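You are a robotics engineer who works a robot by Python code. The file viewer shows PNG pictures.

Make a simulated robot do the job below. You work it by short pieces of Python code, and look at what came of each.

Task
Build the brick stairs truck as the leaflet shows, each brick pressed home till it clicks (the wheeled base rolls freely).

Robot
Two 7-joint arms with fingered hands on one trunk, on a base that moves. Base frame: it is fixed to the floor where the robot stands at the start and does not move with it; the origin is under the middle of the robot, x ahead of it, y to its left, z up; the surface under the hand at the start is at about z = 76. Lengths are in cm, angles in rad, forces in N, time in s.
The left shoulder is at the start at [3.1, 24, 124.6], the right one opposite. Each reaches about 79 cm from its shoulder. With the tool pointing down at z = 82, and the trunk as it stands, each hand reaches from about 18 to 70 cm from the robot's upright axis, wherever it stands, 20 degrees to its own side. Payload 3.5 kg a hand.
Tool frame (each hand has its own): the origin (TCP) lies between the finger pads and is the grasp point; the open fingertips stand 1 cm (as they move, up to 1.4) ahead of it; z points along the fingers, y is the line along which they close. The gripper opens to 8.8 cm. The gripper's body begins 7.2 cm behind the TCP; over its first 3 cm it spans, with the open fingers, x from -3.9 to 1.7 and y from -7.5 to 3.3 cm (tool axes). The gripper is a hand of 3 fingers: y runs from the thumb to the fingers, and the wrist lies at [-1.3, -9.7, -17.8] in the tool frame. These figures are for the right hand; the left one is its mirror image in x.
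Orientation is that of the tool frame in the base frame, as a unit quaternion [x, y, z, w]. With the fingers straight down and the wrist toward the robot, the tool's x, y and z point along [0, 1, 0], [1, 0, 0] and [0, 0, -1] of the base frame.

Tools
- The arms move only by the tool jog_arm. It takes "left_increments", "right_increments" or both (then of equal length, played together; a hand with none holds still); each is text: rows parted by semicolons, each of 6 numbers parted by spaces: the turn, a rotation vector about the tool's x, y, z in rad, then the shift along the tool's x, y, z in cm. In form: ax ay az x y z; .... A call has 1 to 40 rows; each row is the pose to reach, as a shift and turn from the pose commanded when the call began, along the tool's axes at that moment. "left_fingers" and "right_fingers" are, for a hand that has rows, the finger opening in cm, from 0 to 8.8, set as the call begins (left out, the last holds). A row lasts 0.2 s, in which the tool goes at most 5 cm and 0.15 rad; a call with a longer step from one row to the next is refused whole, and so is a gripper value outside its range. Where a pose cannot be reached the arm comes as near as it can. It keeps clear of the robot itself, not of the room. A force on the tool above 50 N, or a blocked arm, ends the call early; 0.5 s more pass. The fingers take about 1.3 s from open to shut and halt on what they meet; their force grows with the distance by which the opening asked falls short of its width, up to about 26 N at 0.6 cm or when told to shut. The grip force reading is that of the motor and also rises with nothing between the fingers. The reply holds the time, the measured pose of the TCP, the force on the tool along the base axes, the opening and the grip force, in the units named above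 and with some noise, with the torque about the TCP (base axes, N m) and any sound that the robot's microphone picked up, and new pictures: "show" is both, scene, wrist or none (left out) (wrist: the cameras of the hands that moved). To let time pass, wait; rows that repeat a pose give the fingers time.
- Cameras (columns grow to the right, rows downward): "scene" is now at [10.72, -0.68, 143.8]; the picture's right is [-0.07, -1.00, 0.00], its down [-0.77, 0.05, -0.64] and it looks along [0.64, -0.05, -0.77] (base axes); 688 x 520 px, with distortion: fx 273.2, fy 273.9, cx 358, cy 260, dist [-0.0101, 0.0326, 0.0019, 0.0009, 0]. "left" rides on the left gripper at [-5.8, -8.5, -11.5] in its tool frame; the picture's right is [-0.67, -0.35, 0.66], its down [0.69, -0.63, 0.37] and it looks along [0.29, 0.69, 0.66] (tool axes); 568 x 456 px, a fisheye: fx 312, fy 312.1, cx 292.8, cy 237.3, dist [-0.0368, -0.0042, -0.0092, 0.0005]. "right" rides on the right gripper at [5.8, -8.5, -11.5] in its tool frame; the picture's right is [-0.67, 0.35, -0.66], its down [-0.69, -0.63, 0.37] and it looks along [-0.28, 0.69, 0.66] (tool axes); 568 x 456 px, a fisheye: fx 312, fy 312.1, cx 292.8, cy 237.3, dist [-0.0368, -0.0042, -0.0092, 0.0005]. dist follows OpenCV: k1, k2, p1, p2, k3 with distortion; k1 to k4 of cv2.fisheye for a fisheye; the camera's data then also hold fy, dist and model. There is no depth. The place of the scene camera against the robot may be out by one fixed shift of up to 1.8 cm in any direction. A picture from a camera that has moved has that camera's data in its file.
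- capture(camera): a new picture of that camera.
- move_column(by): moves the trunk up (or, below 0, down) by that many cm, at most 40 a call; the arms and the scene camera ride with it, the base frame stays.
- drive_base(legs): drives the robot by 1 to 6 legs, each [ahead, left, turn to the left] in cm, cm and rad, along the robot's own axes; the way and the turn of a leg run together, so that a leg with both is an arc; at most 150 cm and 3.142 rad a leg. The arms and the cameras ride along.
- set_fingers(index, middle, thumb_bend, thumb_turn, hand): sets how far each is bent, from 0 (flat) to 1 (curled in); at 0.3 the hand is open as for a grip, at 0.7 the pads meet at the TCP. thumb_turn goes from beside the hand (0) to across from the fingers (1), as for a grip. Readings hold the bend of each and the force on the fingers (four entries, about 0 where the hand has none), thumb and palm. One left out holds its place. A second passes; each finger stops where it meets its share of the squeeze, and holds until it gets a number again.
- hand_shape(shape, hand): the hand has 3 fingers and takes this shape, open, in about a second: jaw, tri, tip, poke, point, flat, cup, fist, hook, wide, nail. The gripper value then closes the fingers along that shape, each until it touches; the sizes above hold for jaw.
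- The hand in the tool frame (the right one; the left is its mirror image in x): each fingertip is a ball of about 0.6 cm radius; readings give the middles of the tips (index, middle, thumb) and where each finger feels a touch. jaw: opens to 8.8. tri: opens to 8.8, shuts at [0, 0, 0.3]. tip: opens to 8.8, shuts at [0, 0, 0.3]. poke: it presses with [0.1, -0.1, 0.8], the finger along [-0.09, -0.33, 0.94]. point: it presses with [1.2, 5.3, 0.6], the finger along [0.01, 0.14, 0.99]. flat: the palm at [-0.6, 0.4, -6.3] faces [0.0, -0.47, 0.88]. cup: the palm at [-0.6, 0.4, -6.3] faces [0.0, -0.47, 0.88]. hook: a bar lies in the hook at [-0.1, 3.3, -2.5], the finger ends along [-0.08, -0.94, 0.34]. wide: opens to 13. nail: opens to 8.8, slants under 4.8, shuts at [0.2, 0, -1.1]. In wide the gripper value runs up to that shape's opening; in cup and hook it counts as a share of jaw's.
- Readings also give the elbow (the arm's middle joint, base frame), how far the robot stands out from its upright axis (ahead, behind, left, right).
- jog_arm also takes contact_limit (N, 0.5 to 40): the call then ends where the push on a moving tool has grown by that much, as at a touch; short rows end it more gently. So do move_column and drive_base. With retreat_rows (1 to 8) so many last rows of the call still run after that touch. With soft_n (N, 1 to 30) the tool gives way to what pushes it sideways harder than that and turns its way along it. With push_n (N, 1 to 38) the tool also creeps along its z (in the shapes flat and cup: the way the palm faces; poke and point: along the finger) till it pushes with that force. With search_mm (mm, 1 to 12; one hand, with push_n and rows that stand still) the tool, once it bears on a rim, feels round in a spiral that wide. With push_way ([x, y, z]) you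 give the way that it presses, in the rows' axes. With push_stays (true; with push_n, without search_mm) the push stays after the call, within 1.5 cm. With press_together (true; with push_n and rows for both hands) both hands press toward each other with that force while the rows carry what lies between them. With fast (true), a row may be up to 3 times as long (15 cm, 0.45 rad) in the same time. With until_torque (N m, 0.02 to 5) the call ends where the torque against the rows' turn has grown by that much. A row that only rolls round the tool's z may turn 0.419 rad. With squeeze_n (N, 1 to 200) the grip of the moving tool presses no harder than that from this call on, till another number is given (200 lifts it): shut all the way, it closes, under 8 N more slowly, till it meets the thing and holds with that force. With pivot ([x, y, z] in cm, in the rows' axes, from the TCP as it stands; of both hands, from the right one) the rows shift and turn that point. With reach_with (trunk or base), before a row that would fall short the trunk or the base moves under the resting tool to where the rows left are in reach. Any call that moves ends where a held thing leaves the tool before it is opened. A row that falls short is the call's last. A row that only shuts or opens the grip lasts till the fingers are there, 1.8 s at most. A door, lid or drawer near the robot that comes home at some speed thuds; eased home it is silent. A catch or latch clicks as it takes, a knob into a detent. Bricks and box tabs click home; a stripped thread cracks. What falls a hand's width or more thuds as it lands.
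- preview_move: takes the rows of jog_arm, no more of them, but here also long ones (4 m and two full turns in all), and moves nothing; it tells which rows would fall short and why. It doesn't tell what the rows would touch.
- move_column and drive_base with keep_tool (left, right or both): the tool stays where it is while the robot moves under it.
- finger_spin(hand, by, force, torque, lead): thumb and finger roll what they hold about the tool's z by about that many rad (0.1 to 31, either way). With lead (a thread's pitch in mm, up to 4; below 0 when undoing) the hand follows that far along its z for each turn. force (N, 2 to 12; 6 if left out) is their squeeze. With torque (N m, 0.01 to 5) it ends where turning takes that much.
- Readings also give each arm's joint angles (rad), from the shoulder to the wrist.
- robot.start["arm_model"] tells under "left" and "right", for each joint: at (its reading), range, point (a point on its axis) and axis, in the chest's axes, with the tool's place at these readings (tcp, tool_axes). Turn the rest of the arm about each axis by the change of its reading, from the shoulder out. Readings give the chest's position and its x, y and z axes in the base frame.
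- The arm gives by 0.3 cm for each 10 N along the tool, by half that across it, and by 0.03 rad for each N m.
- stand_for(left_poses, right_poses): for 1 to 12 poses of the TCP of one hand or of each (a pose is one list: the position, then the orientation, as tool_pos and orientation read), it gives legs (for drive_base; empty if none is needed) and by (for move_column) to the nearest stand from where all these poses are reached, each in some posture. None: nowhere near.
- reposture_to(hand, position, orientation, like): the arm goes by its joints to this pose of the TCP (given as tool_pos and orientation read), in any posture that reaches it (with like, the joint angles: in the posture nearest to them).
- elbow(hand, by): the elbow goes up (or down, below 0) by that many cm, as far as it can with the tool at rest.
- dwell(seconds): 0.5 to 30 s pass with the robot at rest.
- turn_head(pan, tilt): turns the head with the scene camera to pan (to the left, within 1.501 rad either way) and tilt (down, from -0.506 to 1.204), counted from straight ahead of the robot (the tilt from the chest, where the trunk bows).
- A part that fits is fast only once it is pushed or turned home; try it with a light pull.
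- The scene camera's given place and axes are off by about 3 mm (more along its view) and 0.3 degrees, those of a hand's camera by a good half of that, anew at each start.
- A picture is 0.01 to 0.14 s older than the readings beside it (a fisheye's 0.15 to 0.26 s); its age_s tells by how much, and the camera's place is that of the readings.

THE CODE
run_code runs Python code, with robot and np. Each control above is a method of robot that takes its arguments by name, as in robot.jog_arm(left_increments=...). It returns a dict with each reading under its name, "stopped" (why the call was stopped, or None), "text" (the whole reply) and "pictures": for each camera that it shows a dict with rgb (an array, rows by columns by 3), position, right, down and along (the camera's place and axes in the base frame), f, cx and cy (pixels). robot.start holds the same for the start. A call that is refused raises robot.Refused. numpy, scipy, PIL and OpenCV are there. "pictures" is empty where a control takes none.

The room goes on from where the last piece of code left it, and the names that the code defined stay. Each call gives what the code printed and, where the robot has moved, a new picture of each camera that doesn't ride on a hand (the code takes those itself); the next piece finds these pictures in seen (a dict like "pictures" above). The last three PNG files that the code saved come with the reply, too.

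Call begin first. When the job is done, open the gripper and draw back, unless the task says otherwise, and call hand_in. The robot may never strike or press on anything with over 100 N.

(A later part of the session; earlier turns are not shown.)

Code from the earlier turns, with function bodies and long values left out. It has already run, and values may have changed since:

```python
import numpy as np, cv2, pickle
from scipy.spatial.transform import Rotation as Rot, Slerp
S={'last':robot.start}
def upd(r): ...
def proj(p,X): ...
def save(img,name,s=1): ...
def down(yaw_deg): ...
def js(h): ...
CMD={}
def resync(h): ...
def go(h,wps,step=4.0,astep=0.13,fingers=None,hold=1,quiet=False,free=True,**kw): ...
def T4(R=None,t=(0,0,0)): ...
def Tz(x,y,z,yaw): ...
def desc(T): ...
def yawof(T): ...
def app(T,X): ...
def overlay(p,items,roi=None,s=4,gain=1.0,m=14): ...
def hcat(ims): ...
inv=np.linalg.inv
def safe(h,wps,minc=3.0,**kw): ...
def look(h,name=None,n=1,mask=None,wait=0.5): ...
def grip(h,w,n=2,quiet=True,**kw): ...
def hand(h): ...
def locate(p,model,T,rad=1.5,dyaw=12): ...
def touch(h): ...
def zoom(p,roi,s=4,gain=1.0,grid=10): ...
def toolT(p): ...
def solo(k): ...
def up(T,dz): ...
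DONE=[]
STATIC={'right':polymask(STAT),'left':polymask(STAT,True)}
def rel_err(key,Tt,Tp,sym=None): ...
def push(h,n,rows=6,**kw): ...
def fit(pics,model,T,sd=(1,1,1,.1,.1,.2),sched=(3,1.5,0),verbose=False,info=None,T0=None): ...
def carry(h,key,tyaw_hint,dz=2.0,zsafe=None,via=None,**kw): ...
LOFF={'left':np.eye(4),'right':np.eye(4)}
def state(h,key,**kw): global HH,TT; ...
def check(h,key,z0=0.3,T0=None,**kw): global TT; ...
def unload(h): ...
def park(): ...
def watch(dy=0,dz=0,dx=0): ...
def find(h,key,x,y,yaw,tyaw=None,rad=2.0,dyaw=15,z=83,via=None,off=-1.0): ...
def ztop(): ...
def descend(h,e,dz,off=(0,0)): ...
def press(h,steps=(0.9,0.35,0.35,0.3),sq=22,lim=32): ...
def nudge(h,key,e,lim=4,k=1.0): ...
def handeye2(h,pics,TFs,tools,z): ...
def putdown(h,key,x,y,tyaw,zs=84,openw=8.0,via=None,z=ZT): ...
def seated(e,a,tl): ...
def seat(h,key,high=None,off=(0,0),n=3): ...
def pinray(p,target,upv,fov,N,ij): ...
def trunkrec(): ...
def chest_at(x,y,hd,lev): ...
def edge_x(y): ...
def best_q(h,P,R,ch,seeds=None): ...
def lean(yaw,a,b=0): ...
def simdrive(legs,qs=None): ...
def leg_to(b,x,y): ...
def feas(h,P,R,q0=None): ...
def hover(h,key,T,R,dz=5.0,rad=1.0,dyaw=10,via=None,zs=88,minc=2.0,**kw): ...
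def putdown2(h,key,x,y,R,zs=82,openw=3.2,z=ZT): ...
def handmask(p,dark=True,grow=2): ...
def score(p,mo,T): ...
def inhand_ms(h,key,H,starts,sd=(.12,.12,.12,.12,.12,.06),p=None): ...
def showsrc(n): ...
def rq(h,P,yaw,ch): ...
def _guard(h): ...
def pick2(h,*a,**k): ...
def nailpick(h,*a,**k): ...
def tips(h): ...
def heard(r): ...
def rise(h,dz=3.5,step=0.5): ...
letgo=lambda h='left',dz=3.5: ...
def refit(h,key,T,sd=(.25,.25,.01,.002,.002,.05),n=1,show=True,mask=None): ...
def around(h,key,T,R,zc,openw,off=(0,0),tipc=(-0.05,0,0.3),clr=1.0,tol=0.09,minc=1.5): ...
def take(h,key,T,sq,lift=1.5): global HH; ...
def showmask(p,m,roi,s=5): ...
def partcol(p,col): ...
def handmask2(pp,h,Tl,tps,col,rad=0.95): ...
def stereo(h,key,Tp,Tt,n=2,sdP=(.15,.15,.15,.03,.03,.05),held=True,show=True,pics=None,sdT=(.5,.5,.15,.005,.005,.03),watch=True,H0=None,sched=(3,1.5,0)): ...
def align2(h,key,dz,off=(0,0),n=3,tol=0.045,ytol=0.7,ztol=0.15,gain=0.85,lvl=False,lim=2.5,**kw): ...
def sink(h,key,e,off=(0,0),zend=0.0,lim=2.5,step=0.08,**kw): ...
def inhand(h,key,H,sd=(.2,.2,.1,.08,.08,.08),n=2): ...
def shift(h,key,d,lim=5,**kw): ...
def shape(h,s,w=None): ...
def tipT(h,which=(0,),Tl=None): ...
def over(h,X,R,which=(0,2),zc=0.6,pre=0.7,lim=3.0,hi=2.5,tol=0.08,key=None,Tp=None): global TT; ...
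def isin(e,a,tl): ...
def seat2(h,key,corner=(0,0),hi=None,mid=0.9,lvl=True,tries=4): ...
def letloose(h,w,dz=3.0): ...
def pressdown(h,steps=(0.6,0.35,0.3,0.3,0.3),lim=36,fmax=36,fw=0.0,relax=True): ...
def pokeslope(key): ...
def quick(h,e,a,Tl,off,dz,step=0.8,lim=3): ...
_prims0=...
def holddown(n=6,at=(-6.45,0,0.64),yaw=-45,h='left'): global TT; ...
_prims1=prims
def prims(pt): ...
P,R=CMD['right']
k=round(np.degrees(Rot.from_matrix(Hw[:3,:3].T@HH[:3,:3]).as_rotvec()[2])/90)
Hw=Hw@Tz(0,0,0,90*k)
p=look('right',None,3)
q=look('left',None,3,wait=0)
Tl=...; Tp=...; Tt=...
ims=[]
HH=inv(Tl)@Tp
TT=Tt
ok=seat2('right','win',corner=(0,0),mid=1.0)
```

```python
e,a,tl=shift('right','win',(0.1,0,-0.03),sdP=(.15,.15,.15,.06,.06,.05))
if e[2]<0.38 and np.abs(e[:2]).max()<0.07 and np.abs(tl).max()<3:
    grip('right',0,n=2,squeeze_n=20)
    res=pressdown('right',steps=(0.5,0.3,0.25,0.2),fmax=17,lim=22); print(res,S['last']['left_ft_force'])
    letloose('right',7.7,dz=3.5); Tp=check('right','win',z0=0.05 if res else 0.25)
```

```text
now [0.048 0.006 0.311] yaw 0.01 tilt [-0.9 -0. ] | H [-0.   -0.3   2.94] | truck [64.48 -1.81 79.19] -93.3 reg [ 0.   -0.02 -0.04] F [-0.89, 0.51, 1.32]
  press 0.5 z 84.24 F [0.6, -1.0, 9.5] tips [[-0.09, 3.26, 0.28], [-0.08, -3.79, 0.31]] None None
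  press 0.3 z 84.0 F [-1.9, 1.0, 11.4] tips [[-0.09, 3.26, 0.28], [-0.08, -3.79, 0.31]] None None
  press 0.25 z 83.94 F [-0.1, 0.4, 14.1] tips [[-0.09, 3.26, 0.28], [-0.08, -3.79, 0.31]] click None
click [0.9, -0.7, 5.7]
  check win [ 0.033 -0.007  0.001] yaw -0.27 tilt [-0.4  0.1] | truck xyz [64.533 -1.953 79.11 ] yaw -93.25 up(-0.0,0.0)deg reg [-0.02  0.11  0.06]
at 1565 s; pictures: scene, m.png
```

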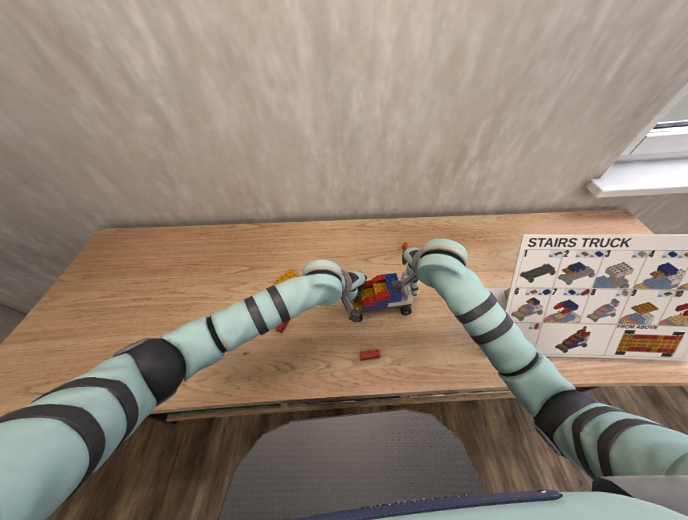

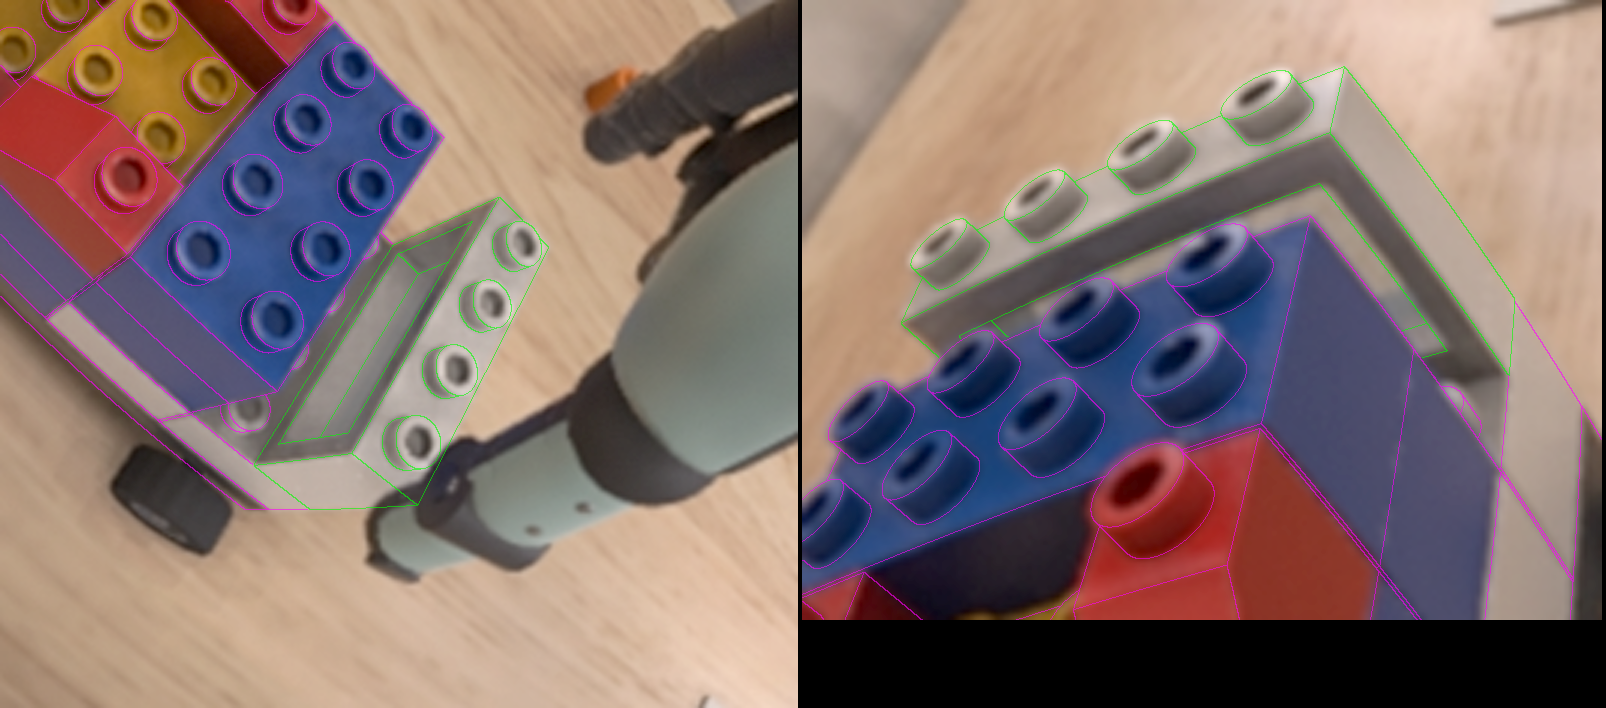

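```python
DONE.append('win')
rise('left',4.0); P0=CMD['left'][0]
safe('left',[(P0+[0,6,4],None)],quiet=True)
safe('right',[([62,-11,93],down(-5))],quiet=True)
shape('left','jaw',7.8)
safe('left',[([74.5,20.5,88],down(-45)),([75.0,20.5,83],down(-45))],hold=3); js('left')
S['p']=p=look('left',None,2)
T=locate(p,solo('y44'),Tz(75.7,20.5,76,0),rad=2.0,dyaw=45); print(desc(T))
save(hcat([p['rgb'],overlay(p,[(solo('y44'),T)],s=3,m=20)]),'f')
```

```text
left at [74.99 20.52 83.03] err [-0.01  0.02  0.03] ang 0.005 F [1.1, -0.4, -0.3] w 8.07 g 0.0 stop: None
left q [0.747, 0.632, -0.857, 1.381, 1.152, -0.953, 0.302] elbow [47.88, 47.28, 106.04]
xyz [76.167 21.318 76.002] yaw 36.06 up(0.0,0.0)deg
at 1573 s; pictures: scene, f.png
```

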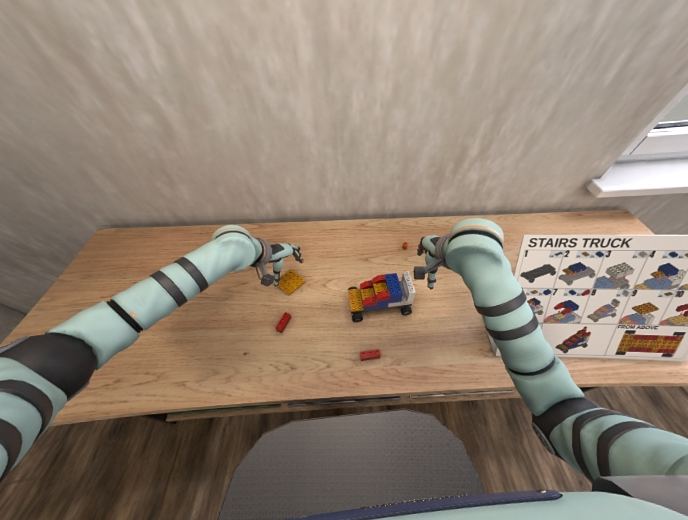

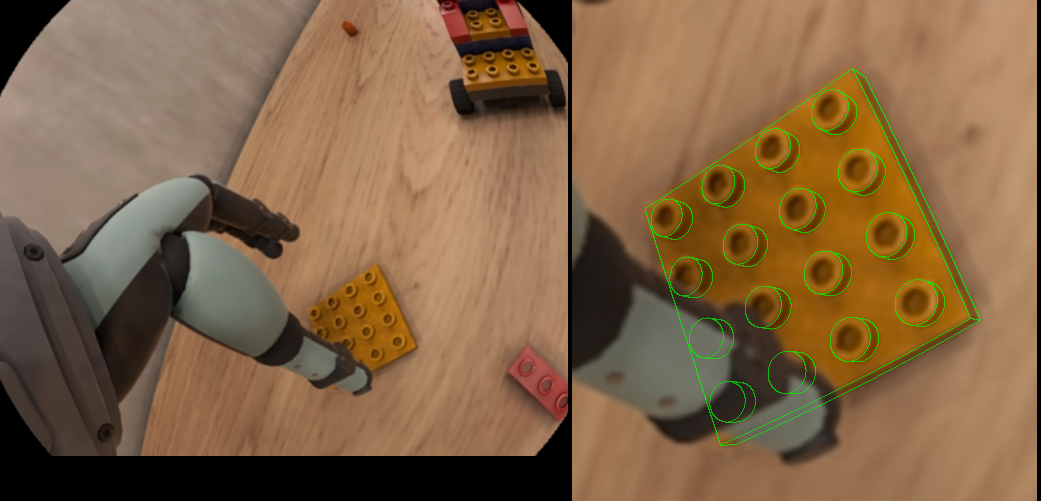

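```python
Ty44=T
safe('left',[([76.17,21.32,81],down(-53.9))],hold=2,quiet=True)
upd(robot.hand_shape(shape='nail',hand='left'))
ims=[]
for w in (7.4,6.2,5.4,4.6):
    grip('left',w,n=2); hand('left'); p=look('left'); ims.append(zoom(p,(200,170,420,410),2,grid=50))
save(hcat(ims),'a')
```

```text
left nail w 7.55 g 0.0 tips [[0.03, 4.23, 0.42], [0.77, -0.3, -3.84], [0.0, -4.34, 0.24]] bend [0.36, 0.93, 0.35, 0.99] ff [0.1, 0.1, 0.0, 0.0, 0.0, 0.0] F [0.3, 0.2, -0.4]
left nail w 6.17 g 0.1 tips [[0.01, 3.74, -0.22], [0.78, -0.31, -4.0], [0.01, -3.75, -0.24]] bend [0.44, 0.93, 0.38, 1.0] ff [0.0, 0.0, 0.1, 0.0, 0.0, 0.0] F [0.1, 0.5, 0.4]
left nail w 5.45 g 0.0 tips [[0.02, 3.35, -0.75], [0.78, -0.31, -4.0], [-0.03, -3.31, -0.78]] bend [0.5, 0.93, 0.38, 1.0] ff [0.0, 0.0, 0.0, 0.1, 0.1, 0.0] F [-0.7, -0.2, 0.6]
left nail w 4.62 g 0.0 tips [[-0.07, 2.87, -1.08], [0.78, -0.31, -4.0], [-0.02, -2.93, -1.08]] bend [0.56, 0.93, 0.38, 1.0] ff [0.1, 0.0, 0.1, 0.0, 0.0, 0.0] F [0.3, -0.4, 0.2]
at 1582 s; pictures: scene, a.png
```

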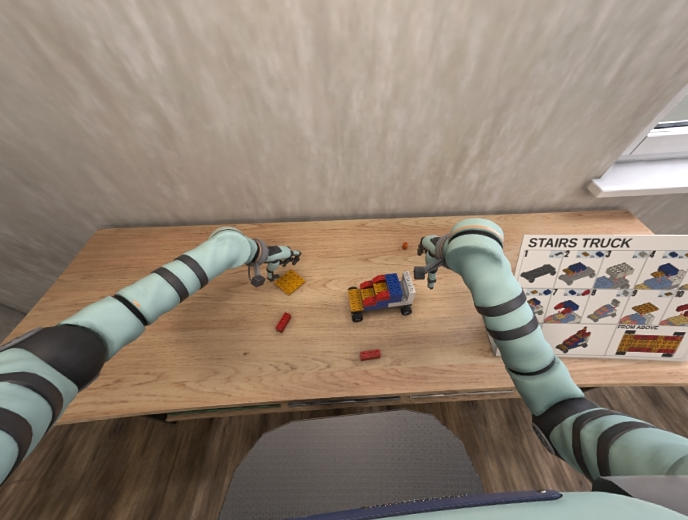

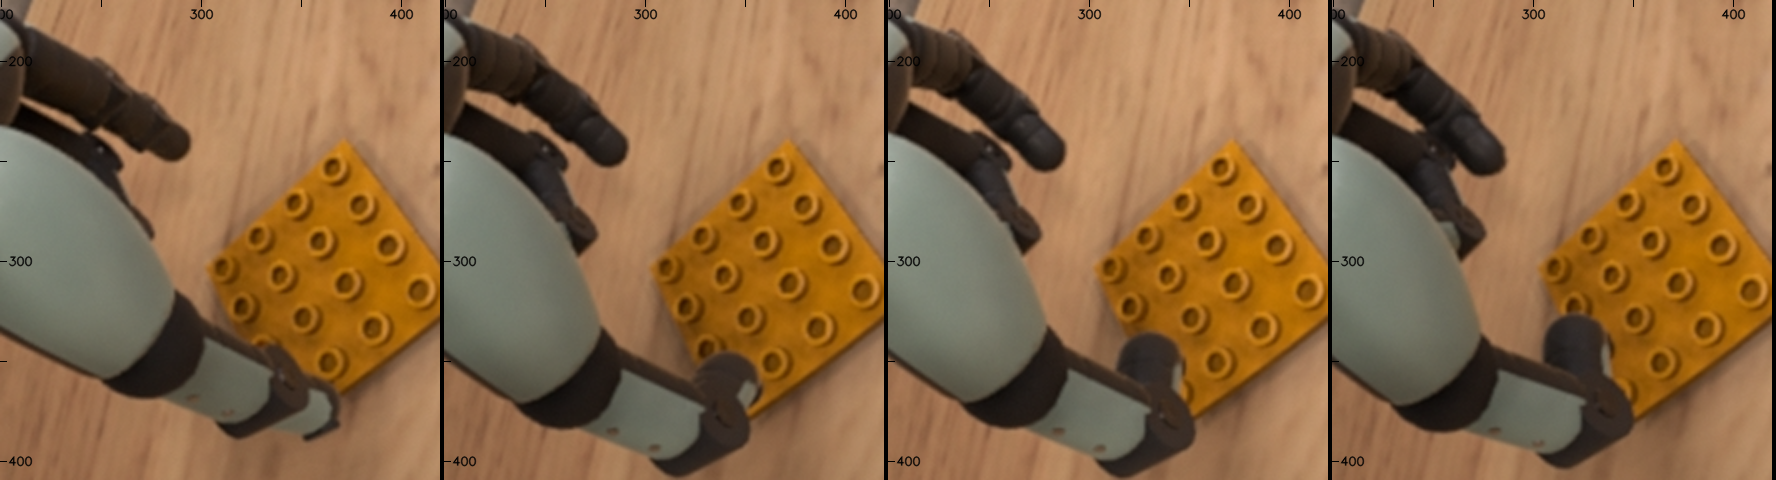

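```python
grip('left',7.3,n=3)
T,Tl=refit('left','y44',Ty44); d=CMD['left'][0]-Tl[:3,3]; R=down(yawof(T)-90); print(desc(T))
go('left',(T[:3,3]+d+[0,0,2.3],R),step=1.0,hold=2,quiet=True)
T,Tl=refit('left','y44',T); d=CMD['left'][0]-Tl[:3,3]
r=go('left',(T[:3,3]+d+[0,0,0.2],R),step=0.15,contact_limit=2.5); hand('left')
grip('left',6.4,n=2); push('left',4,rows=5); hand('left'); touch('left')
r=grip('left',0,n=4,squeeze_n=5,push_n=3); resync('left'); hand('left'); touch('left')
pa=look('left')
P,R=CMD['left']; go('left',(P+[0,0,0.8],R),step=0.8,hold=2); hand('left'); touch('left')
pb=look('left')
Tq=fit(dict(pb,mask=handmask2(pb,'left',toolT(pb),pb['tips'],'yellow',rad=0.7)&STATIC['left']),solo('y44'),up(T,0.5),sd=(.2,.2,.5,.1,.1,.05),sched=(5,3,1.5,0)); print(desc(Tq))
save(hcat([zoom(pa,(200,170,440,410),3,grid=50),overlay(pb,[(solo('y44'),Tq)],roi=(200,170,440,410),s=3)]),'a')
```

```text
xyz [76.163 21.235 76.013] yaw 35.94 up(-0.0,0.0)deg
left at [76.31 21.33 76.96] err [0.13 0.05 0.74] ang 0.005 F [0.8, -0.2, 0.1] w 7.5 g 0.2 stop: stopped in row 12 (left hand): the force on the tool changed by as much as was asked; the commanded pose now lies on the row's line, as far along as the tool got
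left nail w 7.5 g 0.2 tips [[0.08, 4.25, 0.29], [0.77, -0.34, -3.86], [0.05, -4.31, 0.28]] bend [0.36, 0.93, 0.35, 0.99] ff [0.2, 0.1, 0.0, 0.1, 0.7, 0.0] F [0.8, -0.2, 0.1]
  push 4 moved [ 0.07  0.04 -0.27] F [0.3, -0.4, 4.3] M [0.15, 0.04, 0.03] w 6.41
   >> stops so far: 1 []
left nail w 6.41 g 0.1 tips [[-0.02, 3.7, -0.12], [0.78, -0.25, -3.89], [0.11, -3.77, -0.21]] bend [0.43, 0.93, 0.38, 1.0] ff [0.2, 0.0, 0.1, 0.1, 4.5, 0.0] F [0.3, -0.4, 4.3]
   touch [None, None, [0.41, -3.89, 0.67]] pos [76.37 21.38 76.65]
left nail w 5.86 g 4.9 tips [[0.01, 3.16, -0.51], [0.77, -0.25, -4.45], [0.02, -3.35, -0.46]] bend [0.5, 0.97, 0.38, 1.0] ff [4.3, 0.0, 0.1, 0.1, 3.1, 0.1] F [-0.4, -0.2, 5.6]
   touch [[0.0, 3.07, 0.0], None, [0.0, -3.26, 0.04]] pos [76.42 21.39 76.68]
left at [76.2  21.39 77.19] err [-0.22  0.   -0.29] ang 0.002 F [0.8, 0.0, -0.9] w 5.78 g 5.2 stop: None
left nail w 5.78 g 5.2 tips [[-0.09, 3.18, -0.34], [0.82, -0.18, -4.76], [-0.02, -3.26, -0.53]] bend [0.5, 0.99, 0.38, 1.0] ff [2.4, 0.0, 0.1, 0.0, 3.5, 0.0] F [0.8, 0.0, -0.9]
   touch [[0.37, 3.17, 0.1], None, [0.31, -3.19, 0.14]] pos [76.2  21.39 77.19]
xyz [76.301 21.39  76.581] yaw 35.93 up(-1.3,-1.0)deg
at 1594 s; pictures: scene, f.png, a.png
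```

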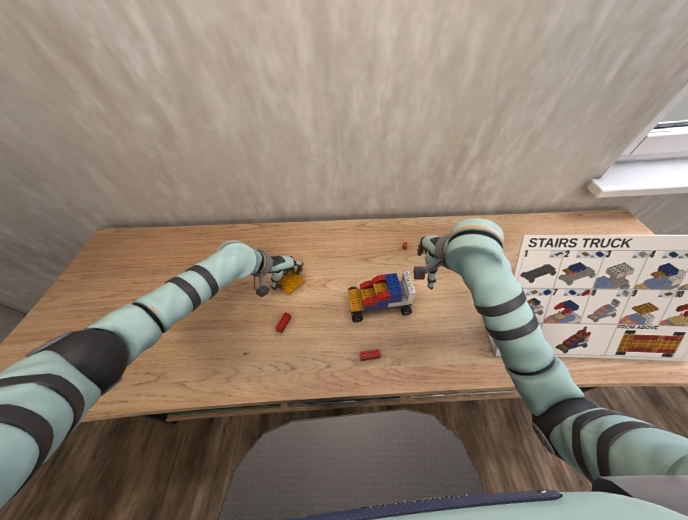

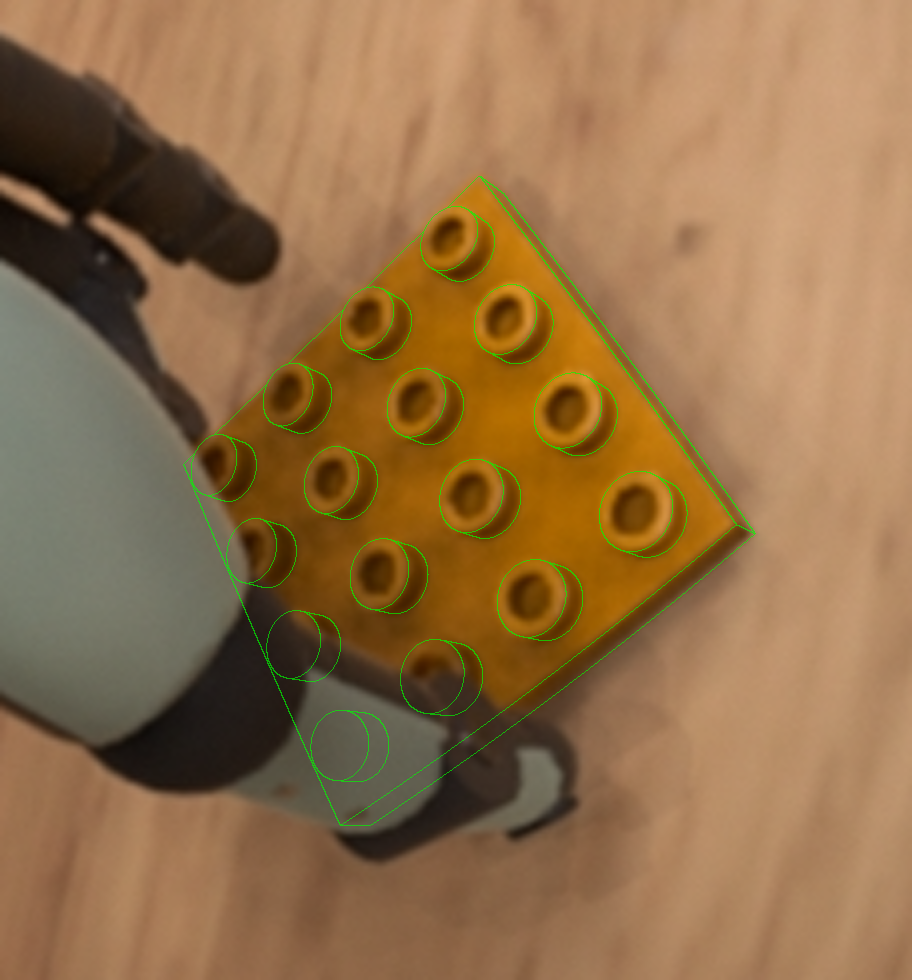

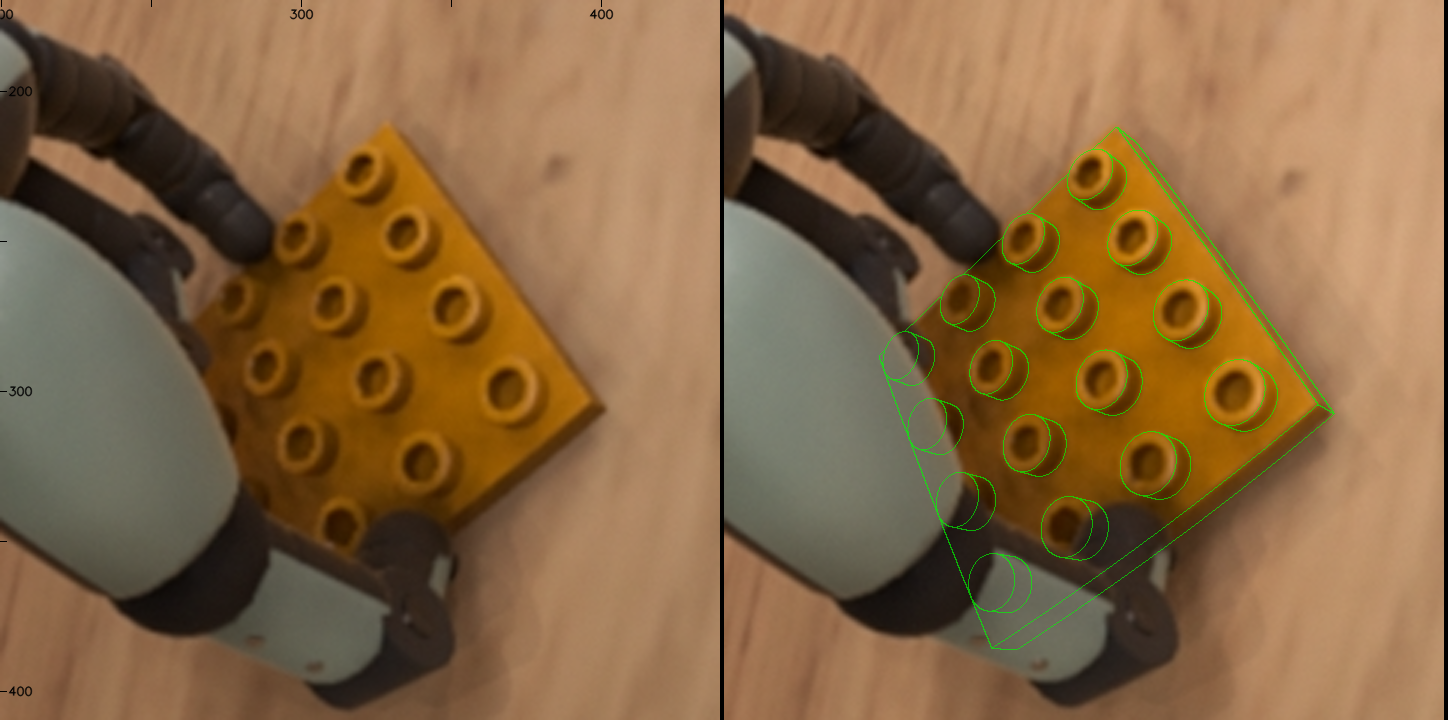

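```python
HH=inv(toolT(pb))@Tq; Href=HH.copy()
def hchk():
    global HH
    p=look('left',None,2); Tl=toolT(p)
    T=fit(dict(p,mask=handmask2(p,'left',Tl,p['tips'],'yellow',rad=0.7)&STATIC['left']),solo('y44'),Tl@HH,sd=(.2,.2,.3,.1,.1,.05),sched=(3,1.5,0)); HH=inv(Tl)@T
    print('t %.0f'%S['last'].get('time',0),HH[:3,3].round(2),np.degrees(Rot.from_matrix(HH[:3,:3]@Href[:3,:3].T).as_rotvec()).round(1),'w',S['last']['left_width'],S['last']['left_finger forces'],desc(T))
    return p,T
hchk(); upd(robot.dwell(seconds=4)); hchk()
P,R=CMD['left']; go('left',([74,17,P[2]+0.4],down(-62)),step=1.2,astep=0.05,quiet=True); p,T=hchk(); touch('left')
save(overlay(p,[(solo('y44'),T)],roi=(200,170,440,410),s=3),'a')
```

```text
t 1594 [ 0.04 -0.01  0.65] [-0.  0.  0.] w 5.78 [2.4, 0.0, 0.0, 0.0, 3.5, 0.0] xyz [76.302 21.391 76.574] yaw 35.93 up(-1.4,-1.0)deg
t 1599 [ 0.04 -0.01  0.65] [-0. -0. -0.] w 5.78 [2.4, 0.0, 0.0, 0.1, 3.5, 0.0] xyz [76.298 21.39  76.578] yaw 35.94 up(-1.4,-1.0)deg
t 1601 [ 0.02 -0.03  0.63] [ 0.1 -0.5 -0. ] w 5.78 [2.5, 0.0, 0.1, 0.1, 3.6, 0.0] xyz [73.895 16.968 77.027] yaw 27.99 up(-0.7,-0.6)deg
   touch [[0.45, 3.13, 0.05], None, [0.33, -3.21, 0.22]] pos [73.88 16.95 77.61]
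at 1601 s; pictures: scene, a.png
```

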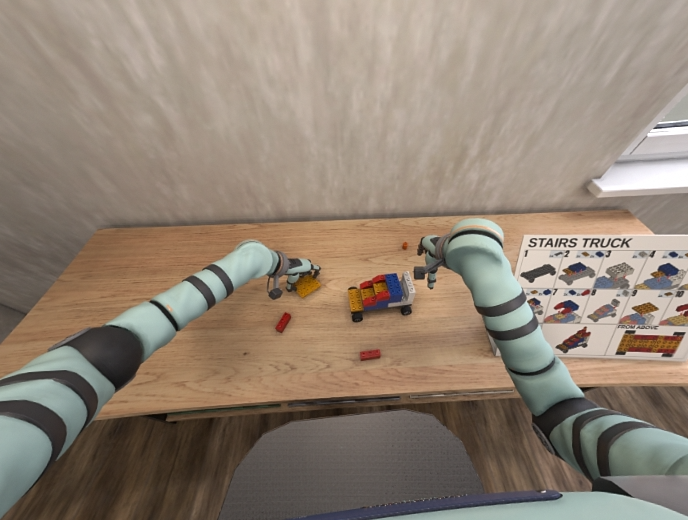

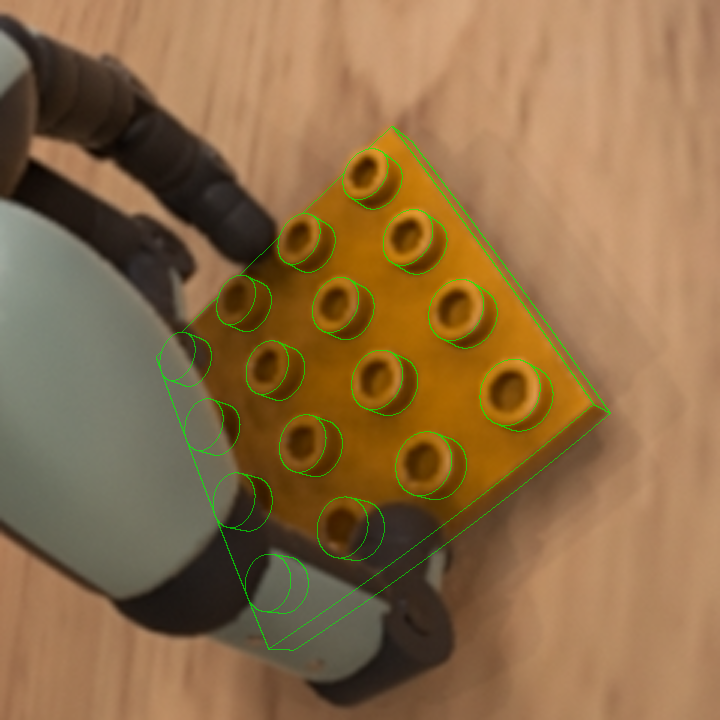

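```python
upd(robot.hand_shape(shape='fist',hand='right'))
RW=([54,-14.5,85],down(12))
print(feas('right',*RW))
safe('right',[([56,-14,91],down(5)),RW],step=3,hold=2); js('right')
p,T=hchk()
print(feas('left',[64.2,-6.7,87],down(-93.3)))
```

```text
clear [ 6.8 15.2 35.7] e 0.0 marg 0.37(j4) elb 2.14 | every row is in reach right fingertips at the last pose, as now bent (
right at [ 53.96 -14.46  84.92] err [-0.04  0.04 -0.08] ang 0.006 F [-0.1, 0.7, -0.7] w 8.05 g 0.1 stop: None
  clearance now [ 6.9 14.5 35.9]
right q [-0.061, 0.52, -0.211, 2.152, 0.84, -1.454, 0.536] elbow [17.63, -25.48, 96.97]
t 1604 [ 0.02 -0.03  0.63] [ 0.1 -0.5 -0. ] w 5.78 [2.4, 0.0, 0.0, 0.0, 3.5, 0.0] xyz [73.885 16.961 77.035] yaw 28.04 up(-0.7,-0.6)deg
clear [15.7 23.3 27.2] e 0.0 marg 0.44(j2) elb 0.94 | every row is in reach left fingertips at the last pose, as now bent (b
at 1605 s; pictures: scene
```

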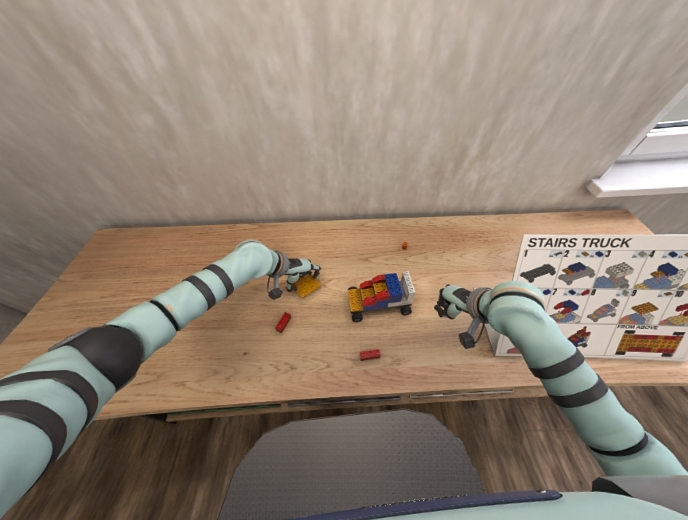

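```python
safe('left',[([67,14.5,77.6],down(-93.3))],step=1.2,astep=0.05,quiet=True); p,T=hchk()
assert np.abs(HH[:3,3]-Href[:3,3]).max()<0.15
X=app(inv(LOFF['left'])@TT,[4.8,0,0]).ravel(); print(X)
safe('left',[([66,13.5,82],None),([65,6,86.5],None),([64.8,2,87.3],None),([X[0],X[1],87.3],None)],step=1.2,hold=2)
LOFF.setdefault('right',np.eye(4)); LOFF['right']=np.eye(4)
e=state('left','y44',sdP=(.2,.2,.2,.03,.03,.05))
```

```text
t 1608 [ 0.11 -0.02  0.68] [-1.3  7.7  0.5] w 5.69 [2.6, 0.1, 0.0, 0.0, 2.7, 0.0] xyz [67.035 14.348 76.926] yaw -3.72 up(-9.0,1.7)deg
[64.239 -6.758 79.354]
left at [64.3  -6.77 87.19] err [ 0.06 -0.01 -0.11] ang 0.003 F [-0.2, 0.5, 0.4] w 5.67 g 5.4 stop: None
  now [0.153 0.167 1.557] yaw 0.46 tilt [ -0.6 -16.9] | H [0.15 0.03 0.7 ] | truck [64.39 -1.89 79.29] -93.0 reg [ 0.1  -0.13 -0.06] F [-0.26, 0.11, 0.06]
at 1614 s; pictures: scene, m.png
```

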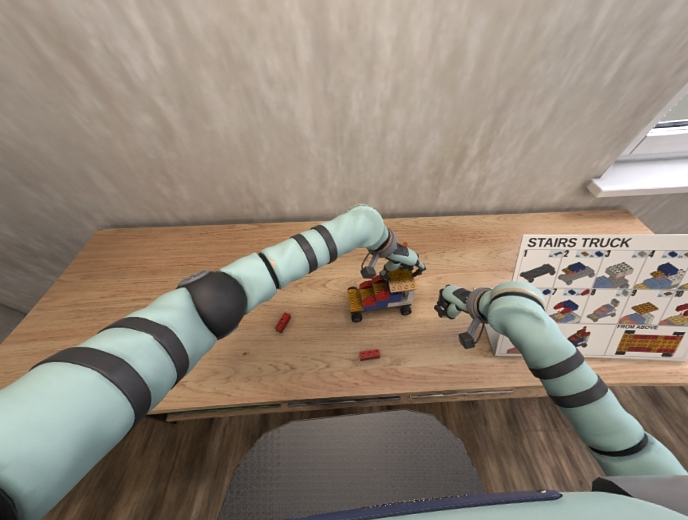

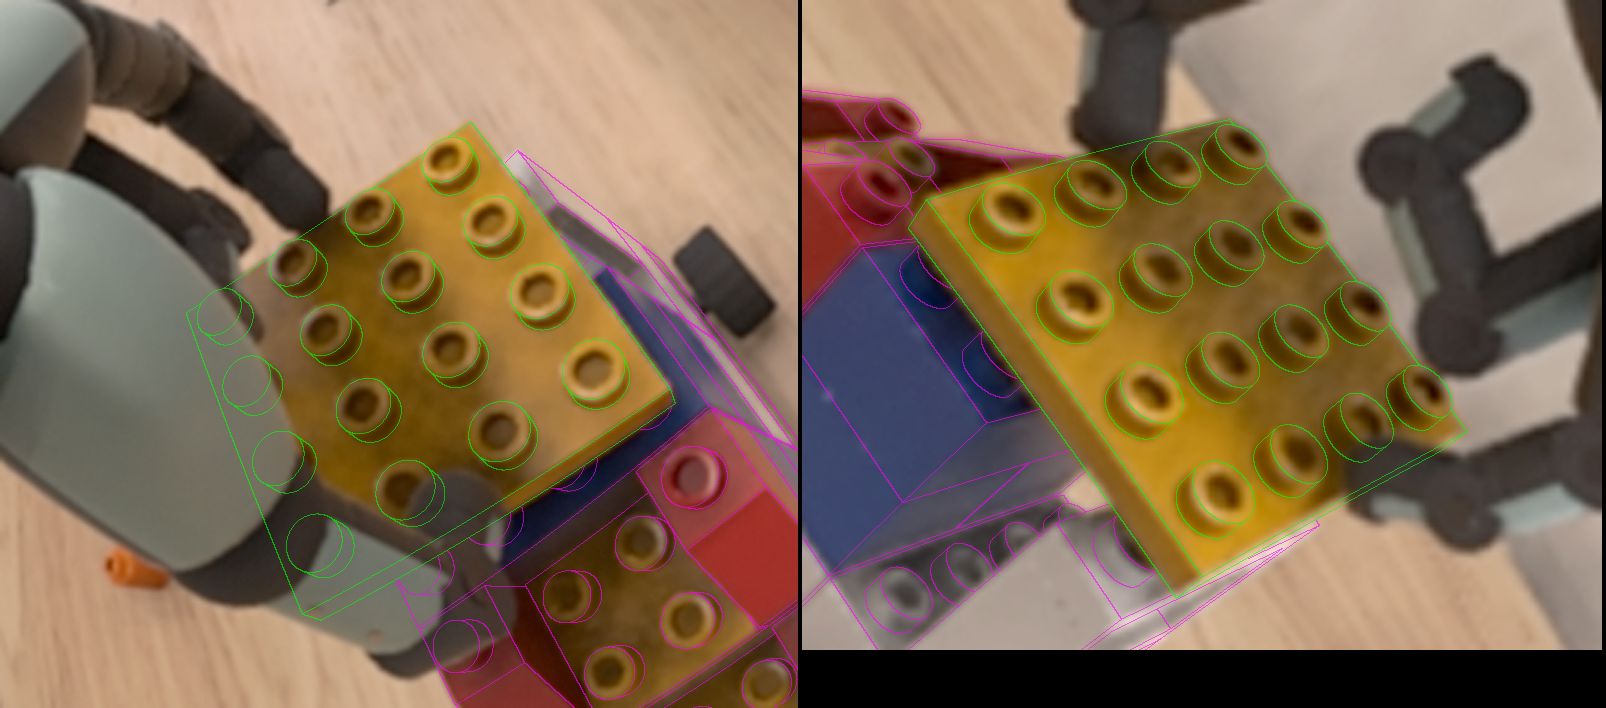

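```python
P,R=CMD['left']
r=go('left',[(P+TT[:3,:3]@[-0.15,-0.02,-0.15],R),(P+TT[:3,:3]@[-0.15,-0.02,-1.08],R)],step=0.15,contact_limit=2.5,hold=2)
HH=HH@T4(Rot.from_rotvec(HH[:3,:3].T@Rot.from_matrix(Href[:3,:3]@HH[:3,:3].T).as_rotvec()*0.85),[0,0,0]); HH[:3,3]=[0.05,0.02,0.66]
e,a,tl,turn,Tl=state('left','y44',sdP=(.2,.2,.2,.08,.08,.05)); hand('left')
```

```text
left at [64.24 -6.64 86.13] err [ 0.01 -0.04 -0.07] ang 0.003 F [0.4, 0.0, -0.4] w 5.46 g 5.3 stop: stopped in row 11 (left hand): the held thing left the tool; the commanded pose is now the measured one
  now [ 0.024 -0.003  0.332] yaw -0.08 tilt [ 0.4 -0.3] | H [0.02 0.11 0.82] | truck [64.47 -1.97 79.24] -93.0 reg [-0.05  0.06  0.05] F [-0.05, 0.24, -0.15]
left nail w 4.48 g 0.0 tips [[-0.1, 2.77, -1.14], [0.84, -0.29, -4.03], [-0.05, -2.91, -1.1]] bend [0.57, 0.93, 0.38, 1.0] ff [0.0, 0.0, 0.0, 0.0, 0.1, 0.1] F [-0.9, 1.1, -0.3]
at 1618 s; pictures: scene, m.png
```

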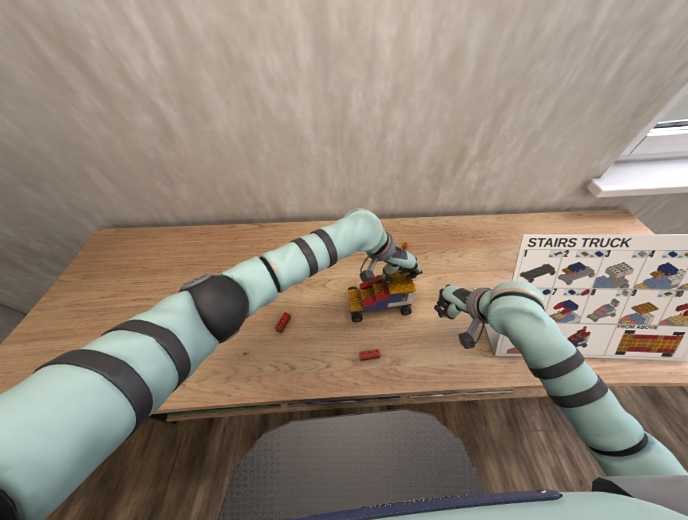

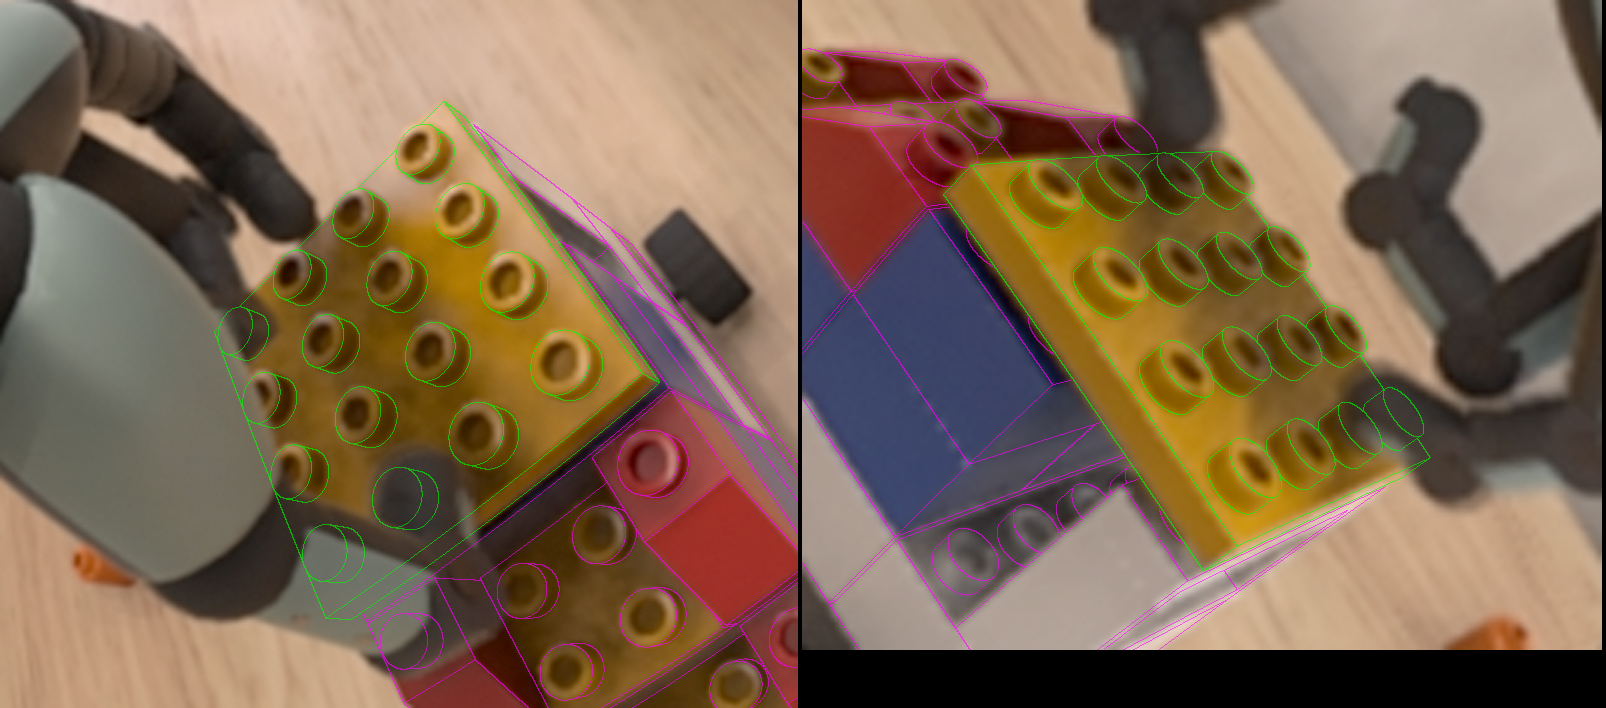

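```python
grip('left',6.5,n=1); rise('left',3.0)
shape('left','tip',2.0); upd(robot.dwell(seconds=0.5)); print(tips('left'))
Tp=check('left','y44',z0=0.33)
over('left',(4.75,0,5.76+0.33+0.64),down(yawof(TT)),which=(0,2),key='y44',pre=0.9)
res=pressdown('left',steps=(0.8,0.4,0.35,0.3,0.25,0.25),fmax=37,lim=38); print(res)
```

```text
[[ 0.01  1.61  0.36]
 [ 0.64 -0.33 -3.84]
 [-0.03 -1.53  0.31]]
  check y44 [0.025 0.    0.339] yaw -0.07 tilt [ 0.4 -0.5] | truck xyz [64.435 -1.888 79.253] yaw -93.02 up(0.2,-0.3)deg reg [ 0.02 -0.06  0.  ]
left at [64.35 -6.62 87.01] err [0.14 0.02 0.52] ang 0.003 F [0.7, -0.3, -0.5] w 2.01 g 0.1 stop: stopped in row 11 (left hand): the force on the tool changed by as much as was asked; the commanded pose now lies on the row's line, as far along as the tool got
  tips at [[6.21, 0.12, 7.45], [3.11, 0.13, 7.39]] aim [4.75 0.   7.33]
  press 0.8 z 86.93 F [0.1, 0.6, 16.6] tips [[0.02, 1.47, 0.38], [0.01, -1.56, 0.13]] None None
  press 0.4 z 86.77 F [1.1, -1.2, 24.7] tips [[-0.06, 1.51, 0.3], [-0.01, -1.34, 0.19]] None None
  press 0.35 z 86.62 F [0.4, -0.1, 25.9] tips [[-0.04, 1.34, 0.26], [-0.08, -1.3, 0.11]] None None
  press 0.3 z 86.62 F [1.4, 0.6, 31.7] tips [[0.01, 1.31, 0.25], [-0.01, -1.15, 0.12]] None None
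  press 0.25 z 86.48 F [4.2, -0.8, 35.7] tips [[0.01, 1.31, 0.25], [-0.01, -1.15, 0.12]] click None
click
at 1638 s; pictures: scene, m.png
```

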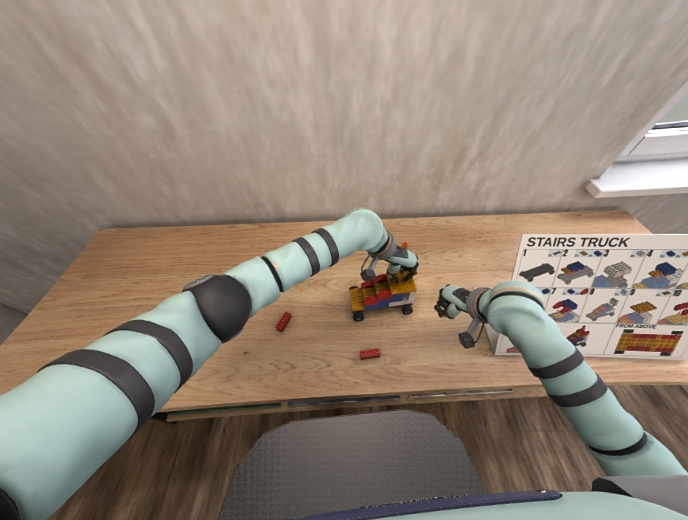

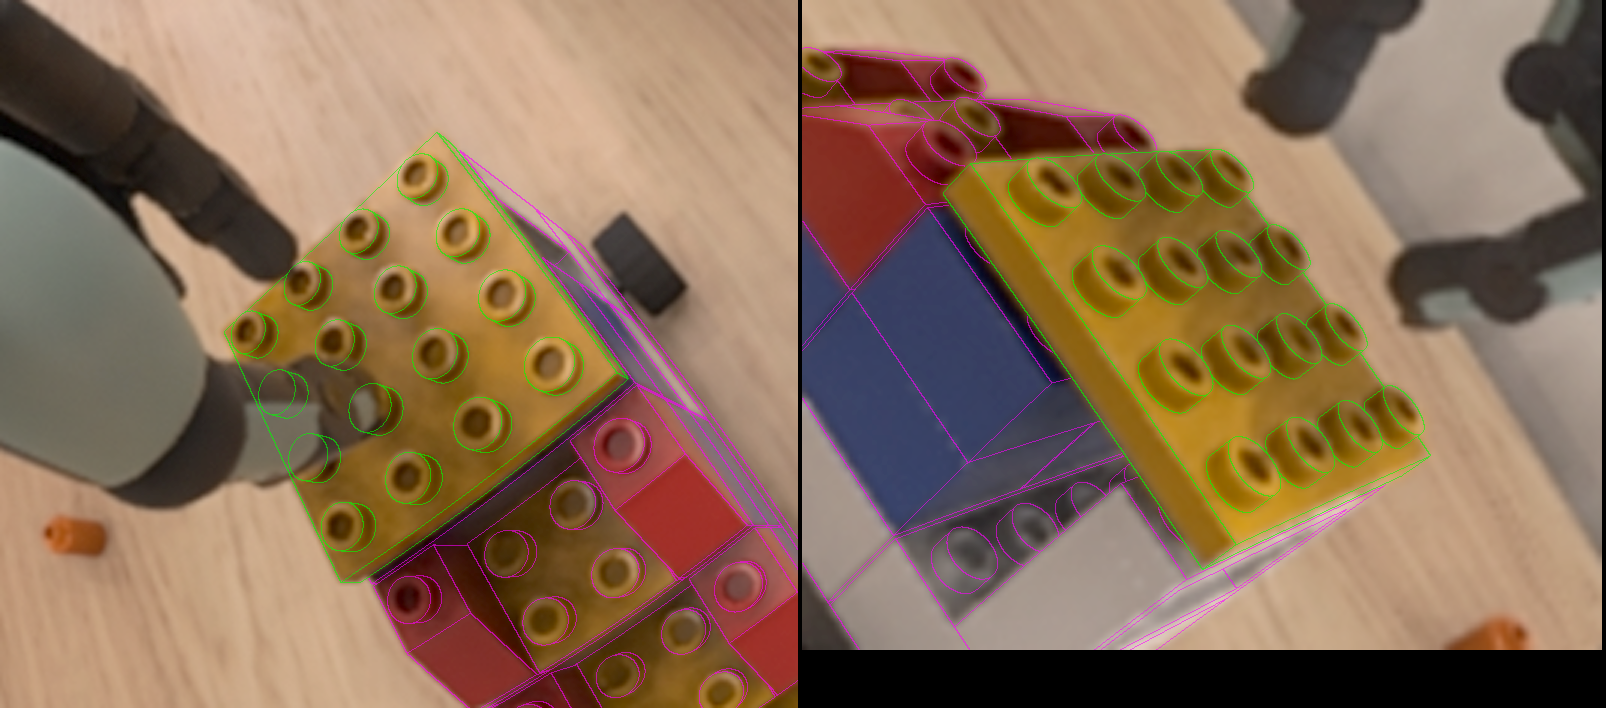

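```python
P,R=CMD['left']; go('left',(P+[0,0,1.6],R),step=0.25,quiet=True)
rise('left',3.0)
Tp=check('left','y44',z0=0.05)
```

```text
left at [64.12 -6.57 86.7 ] err [-0.23  0.05  0.19] ang 0.002 F [0.1, 0.2, 0.6] w 1.92 g 0.0 stop: stopped in row 8 (left hand): the held thing left the tool; the commanded pose is now the measured one
  check y44 [ 0.033  0.    -0.04 ] yaw -0.10 tilt [ 0.  -0.3] | truck xyz [64.338 -1.879 79.315] yaw -93.07 up(0.3,-0.4)deg reg [ 0.11  0.14 -0.09]
at 1642 s; pictures: scene, m.png
```

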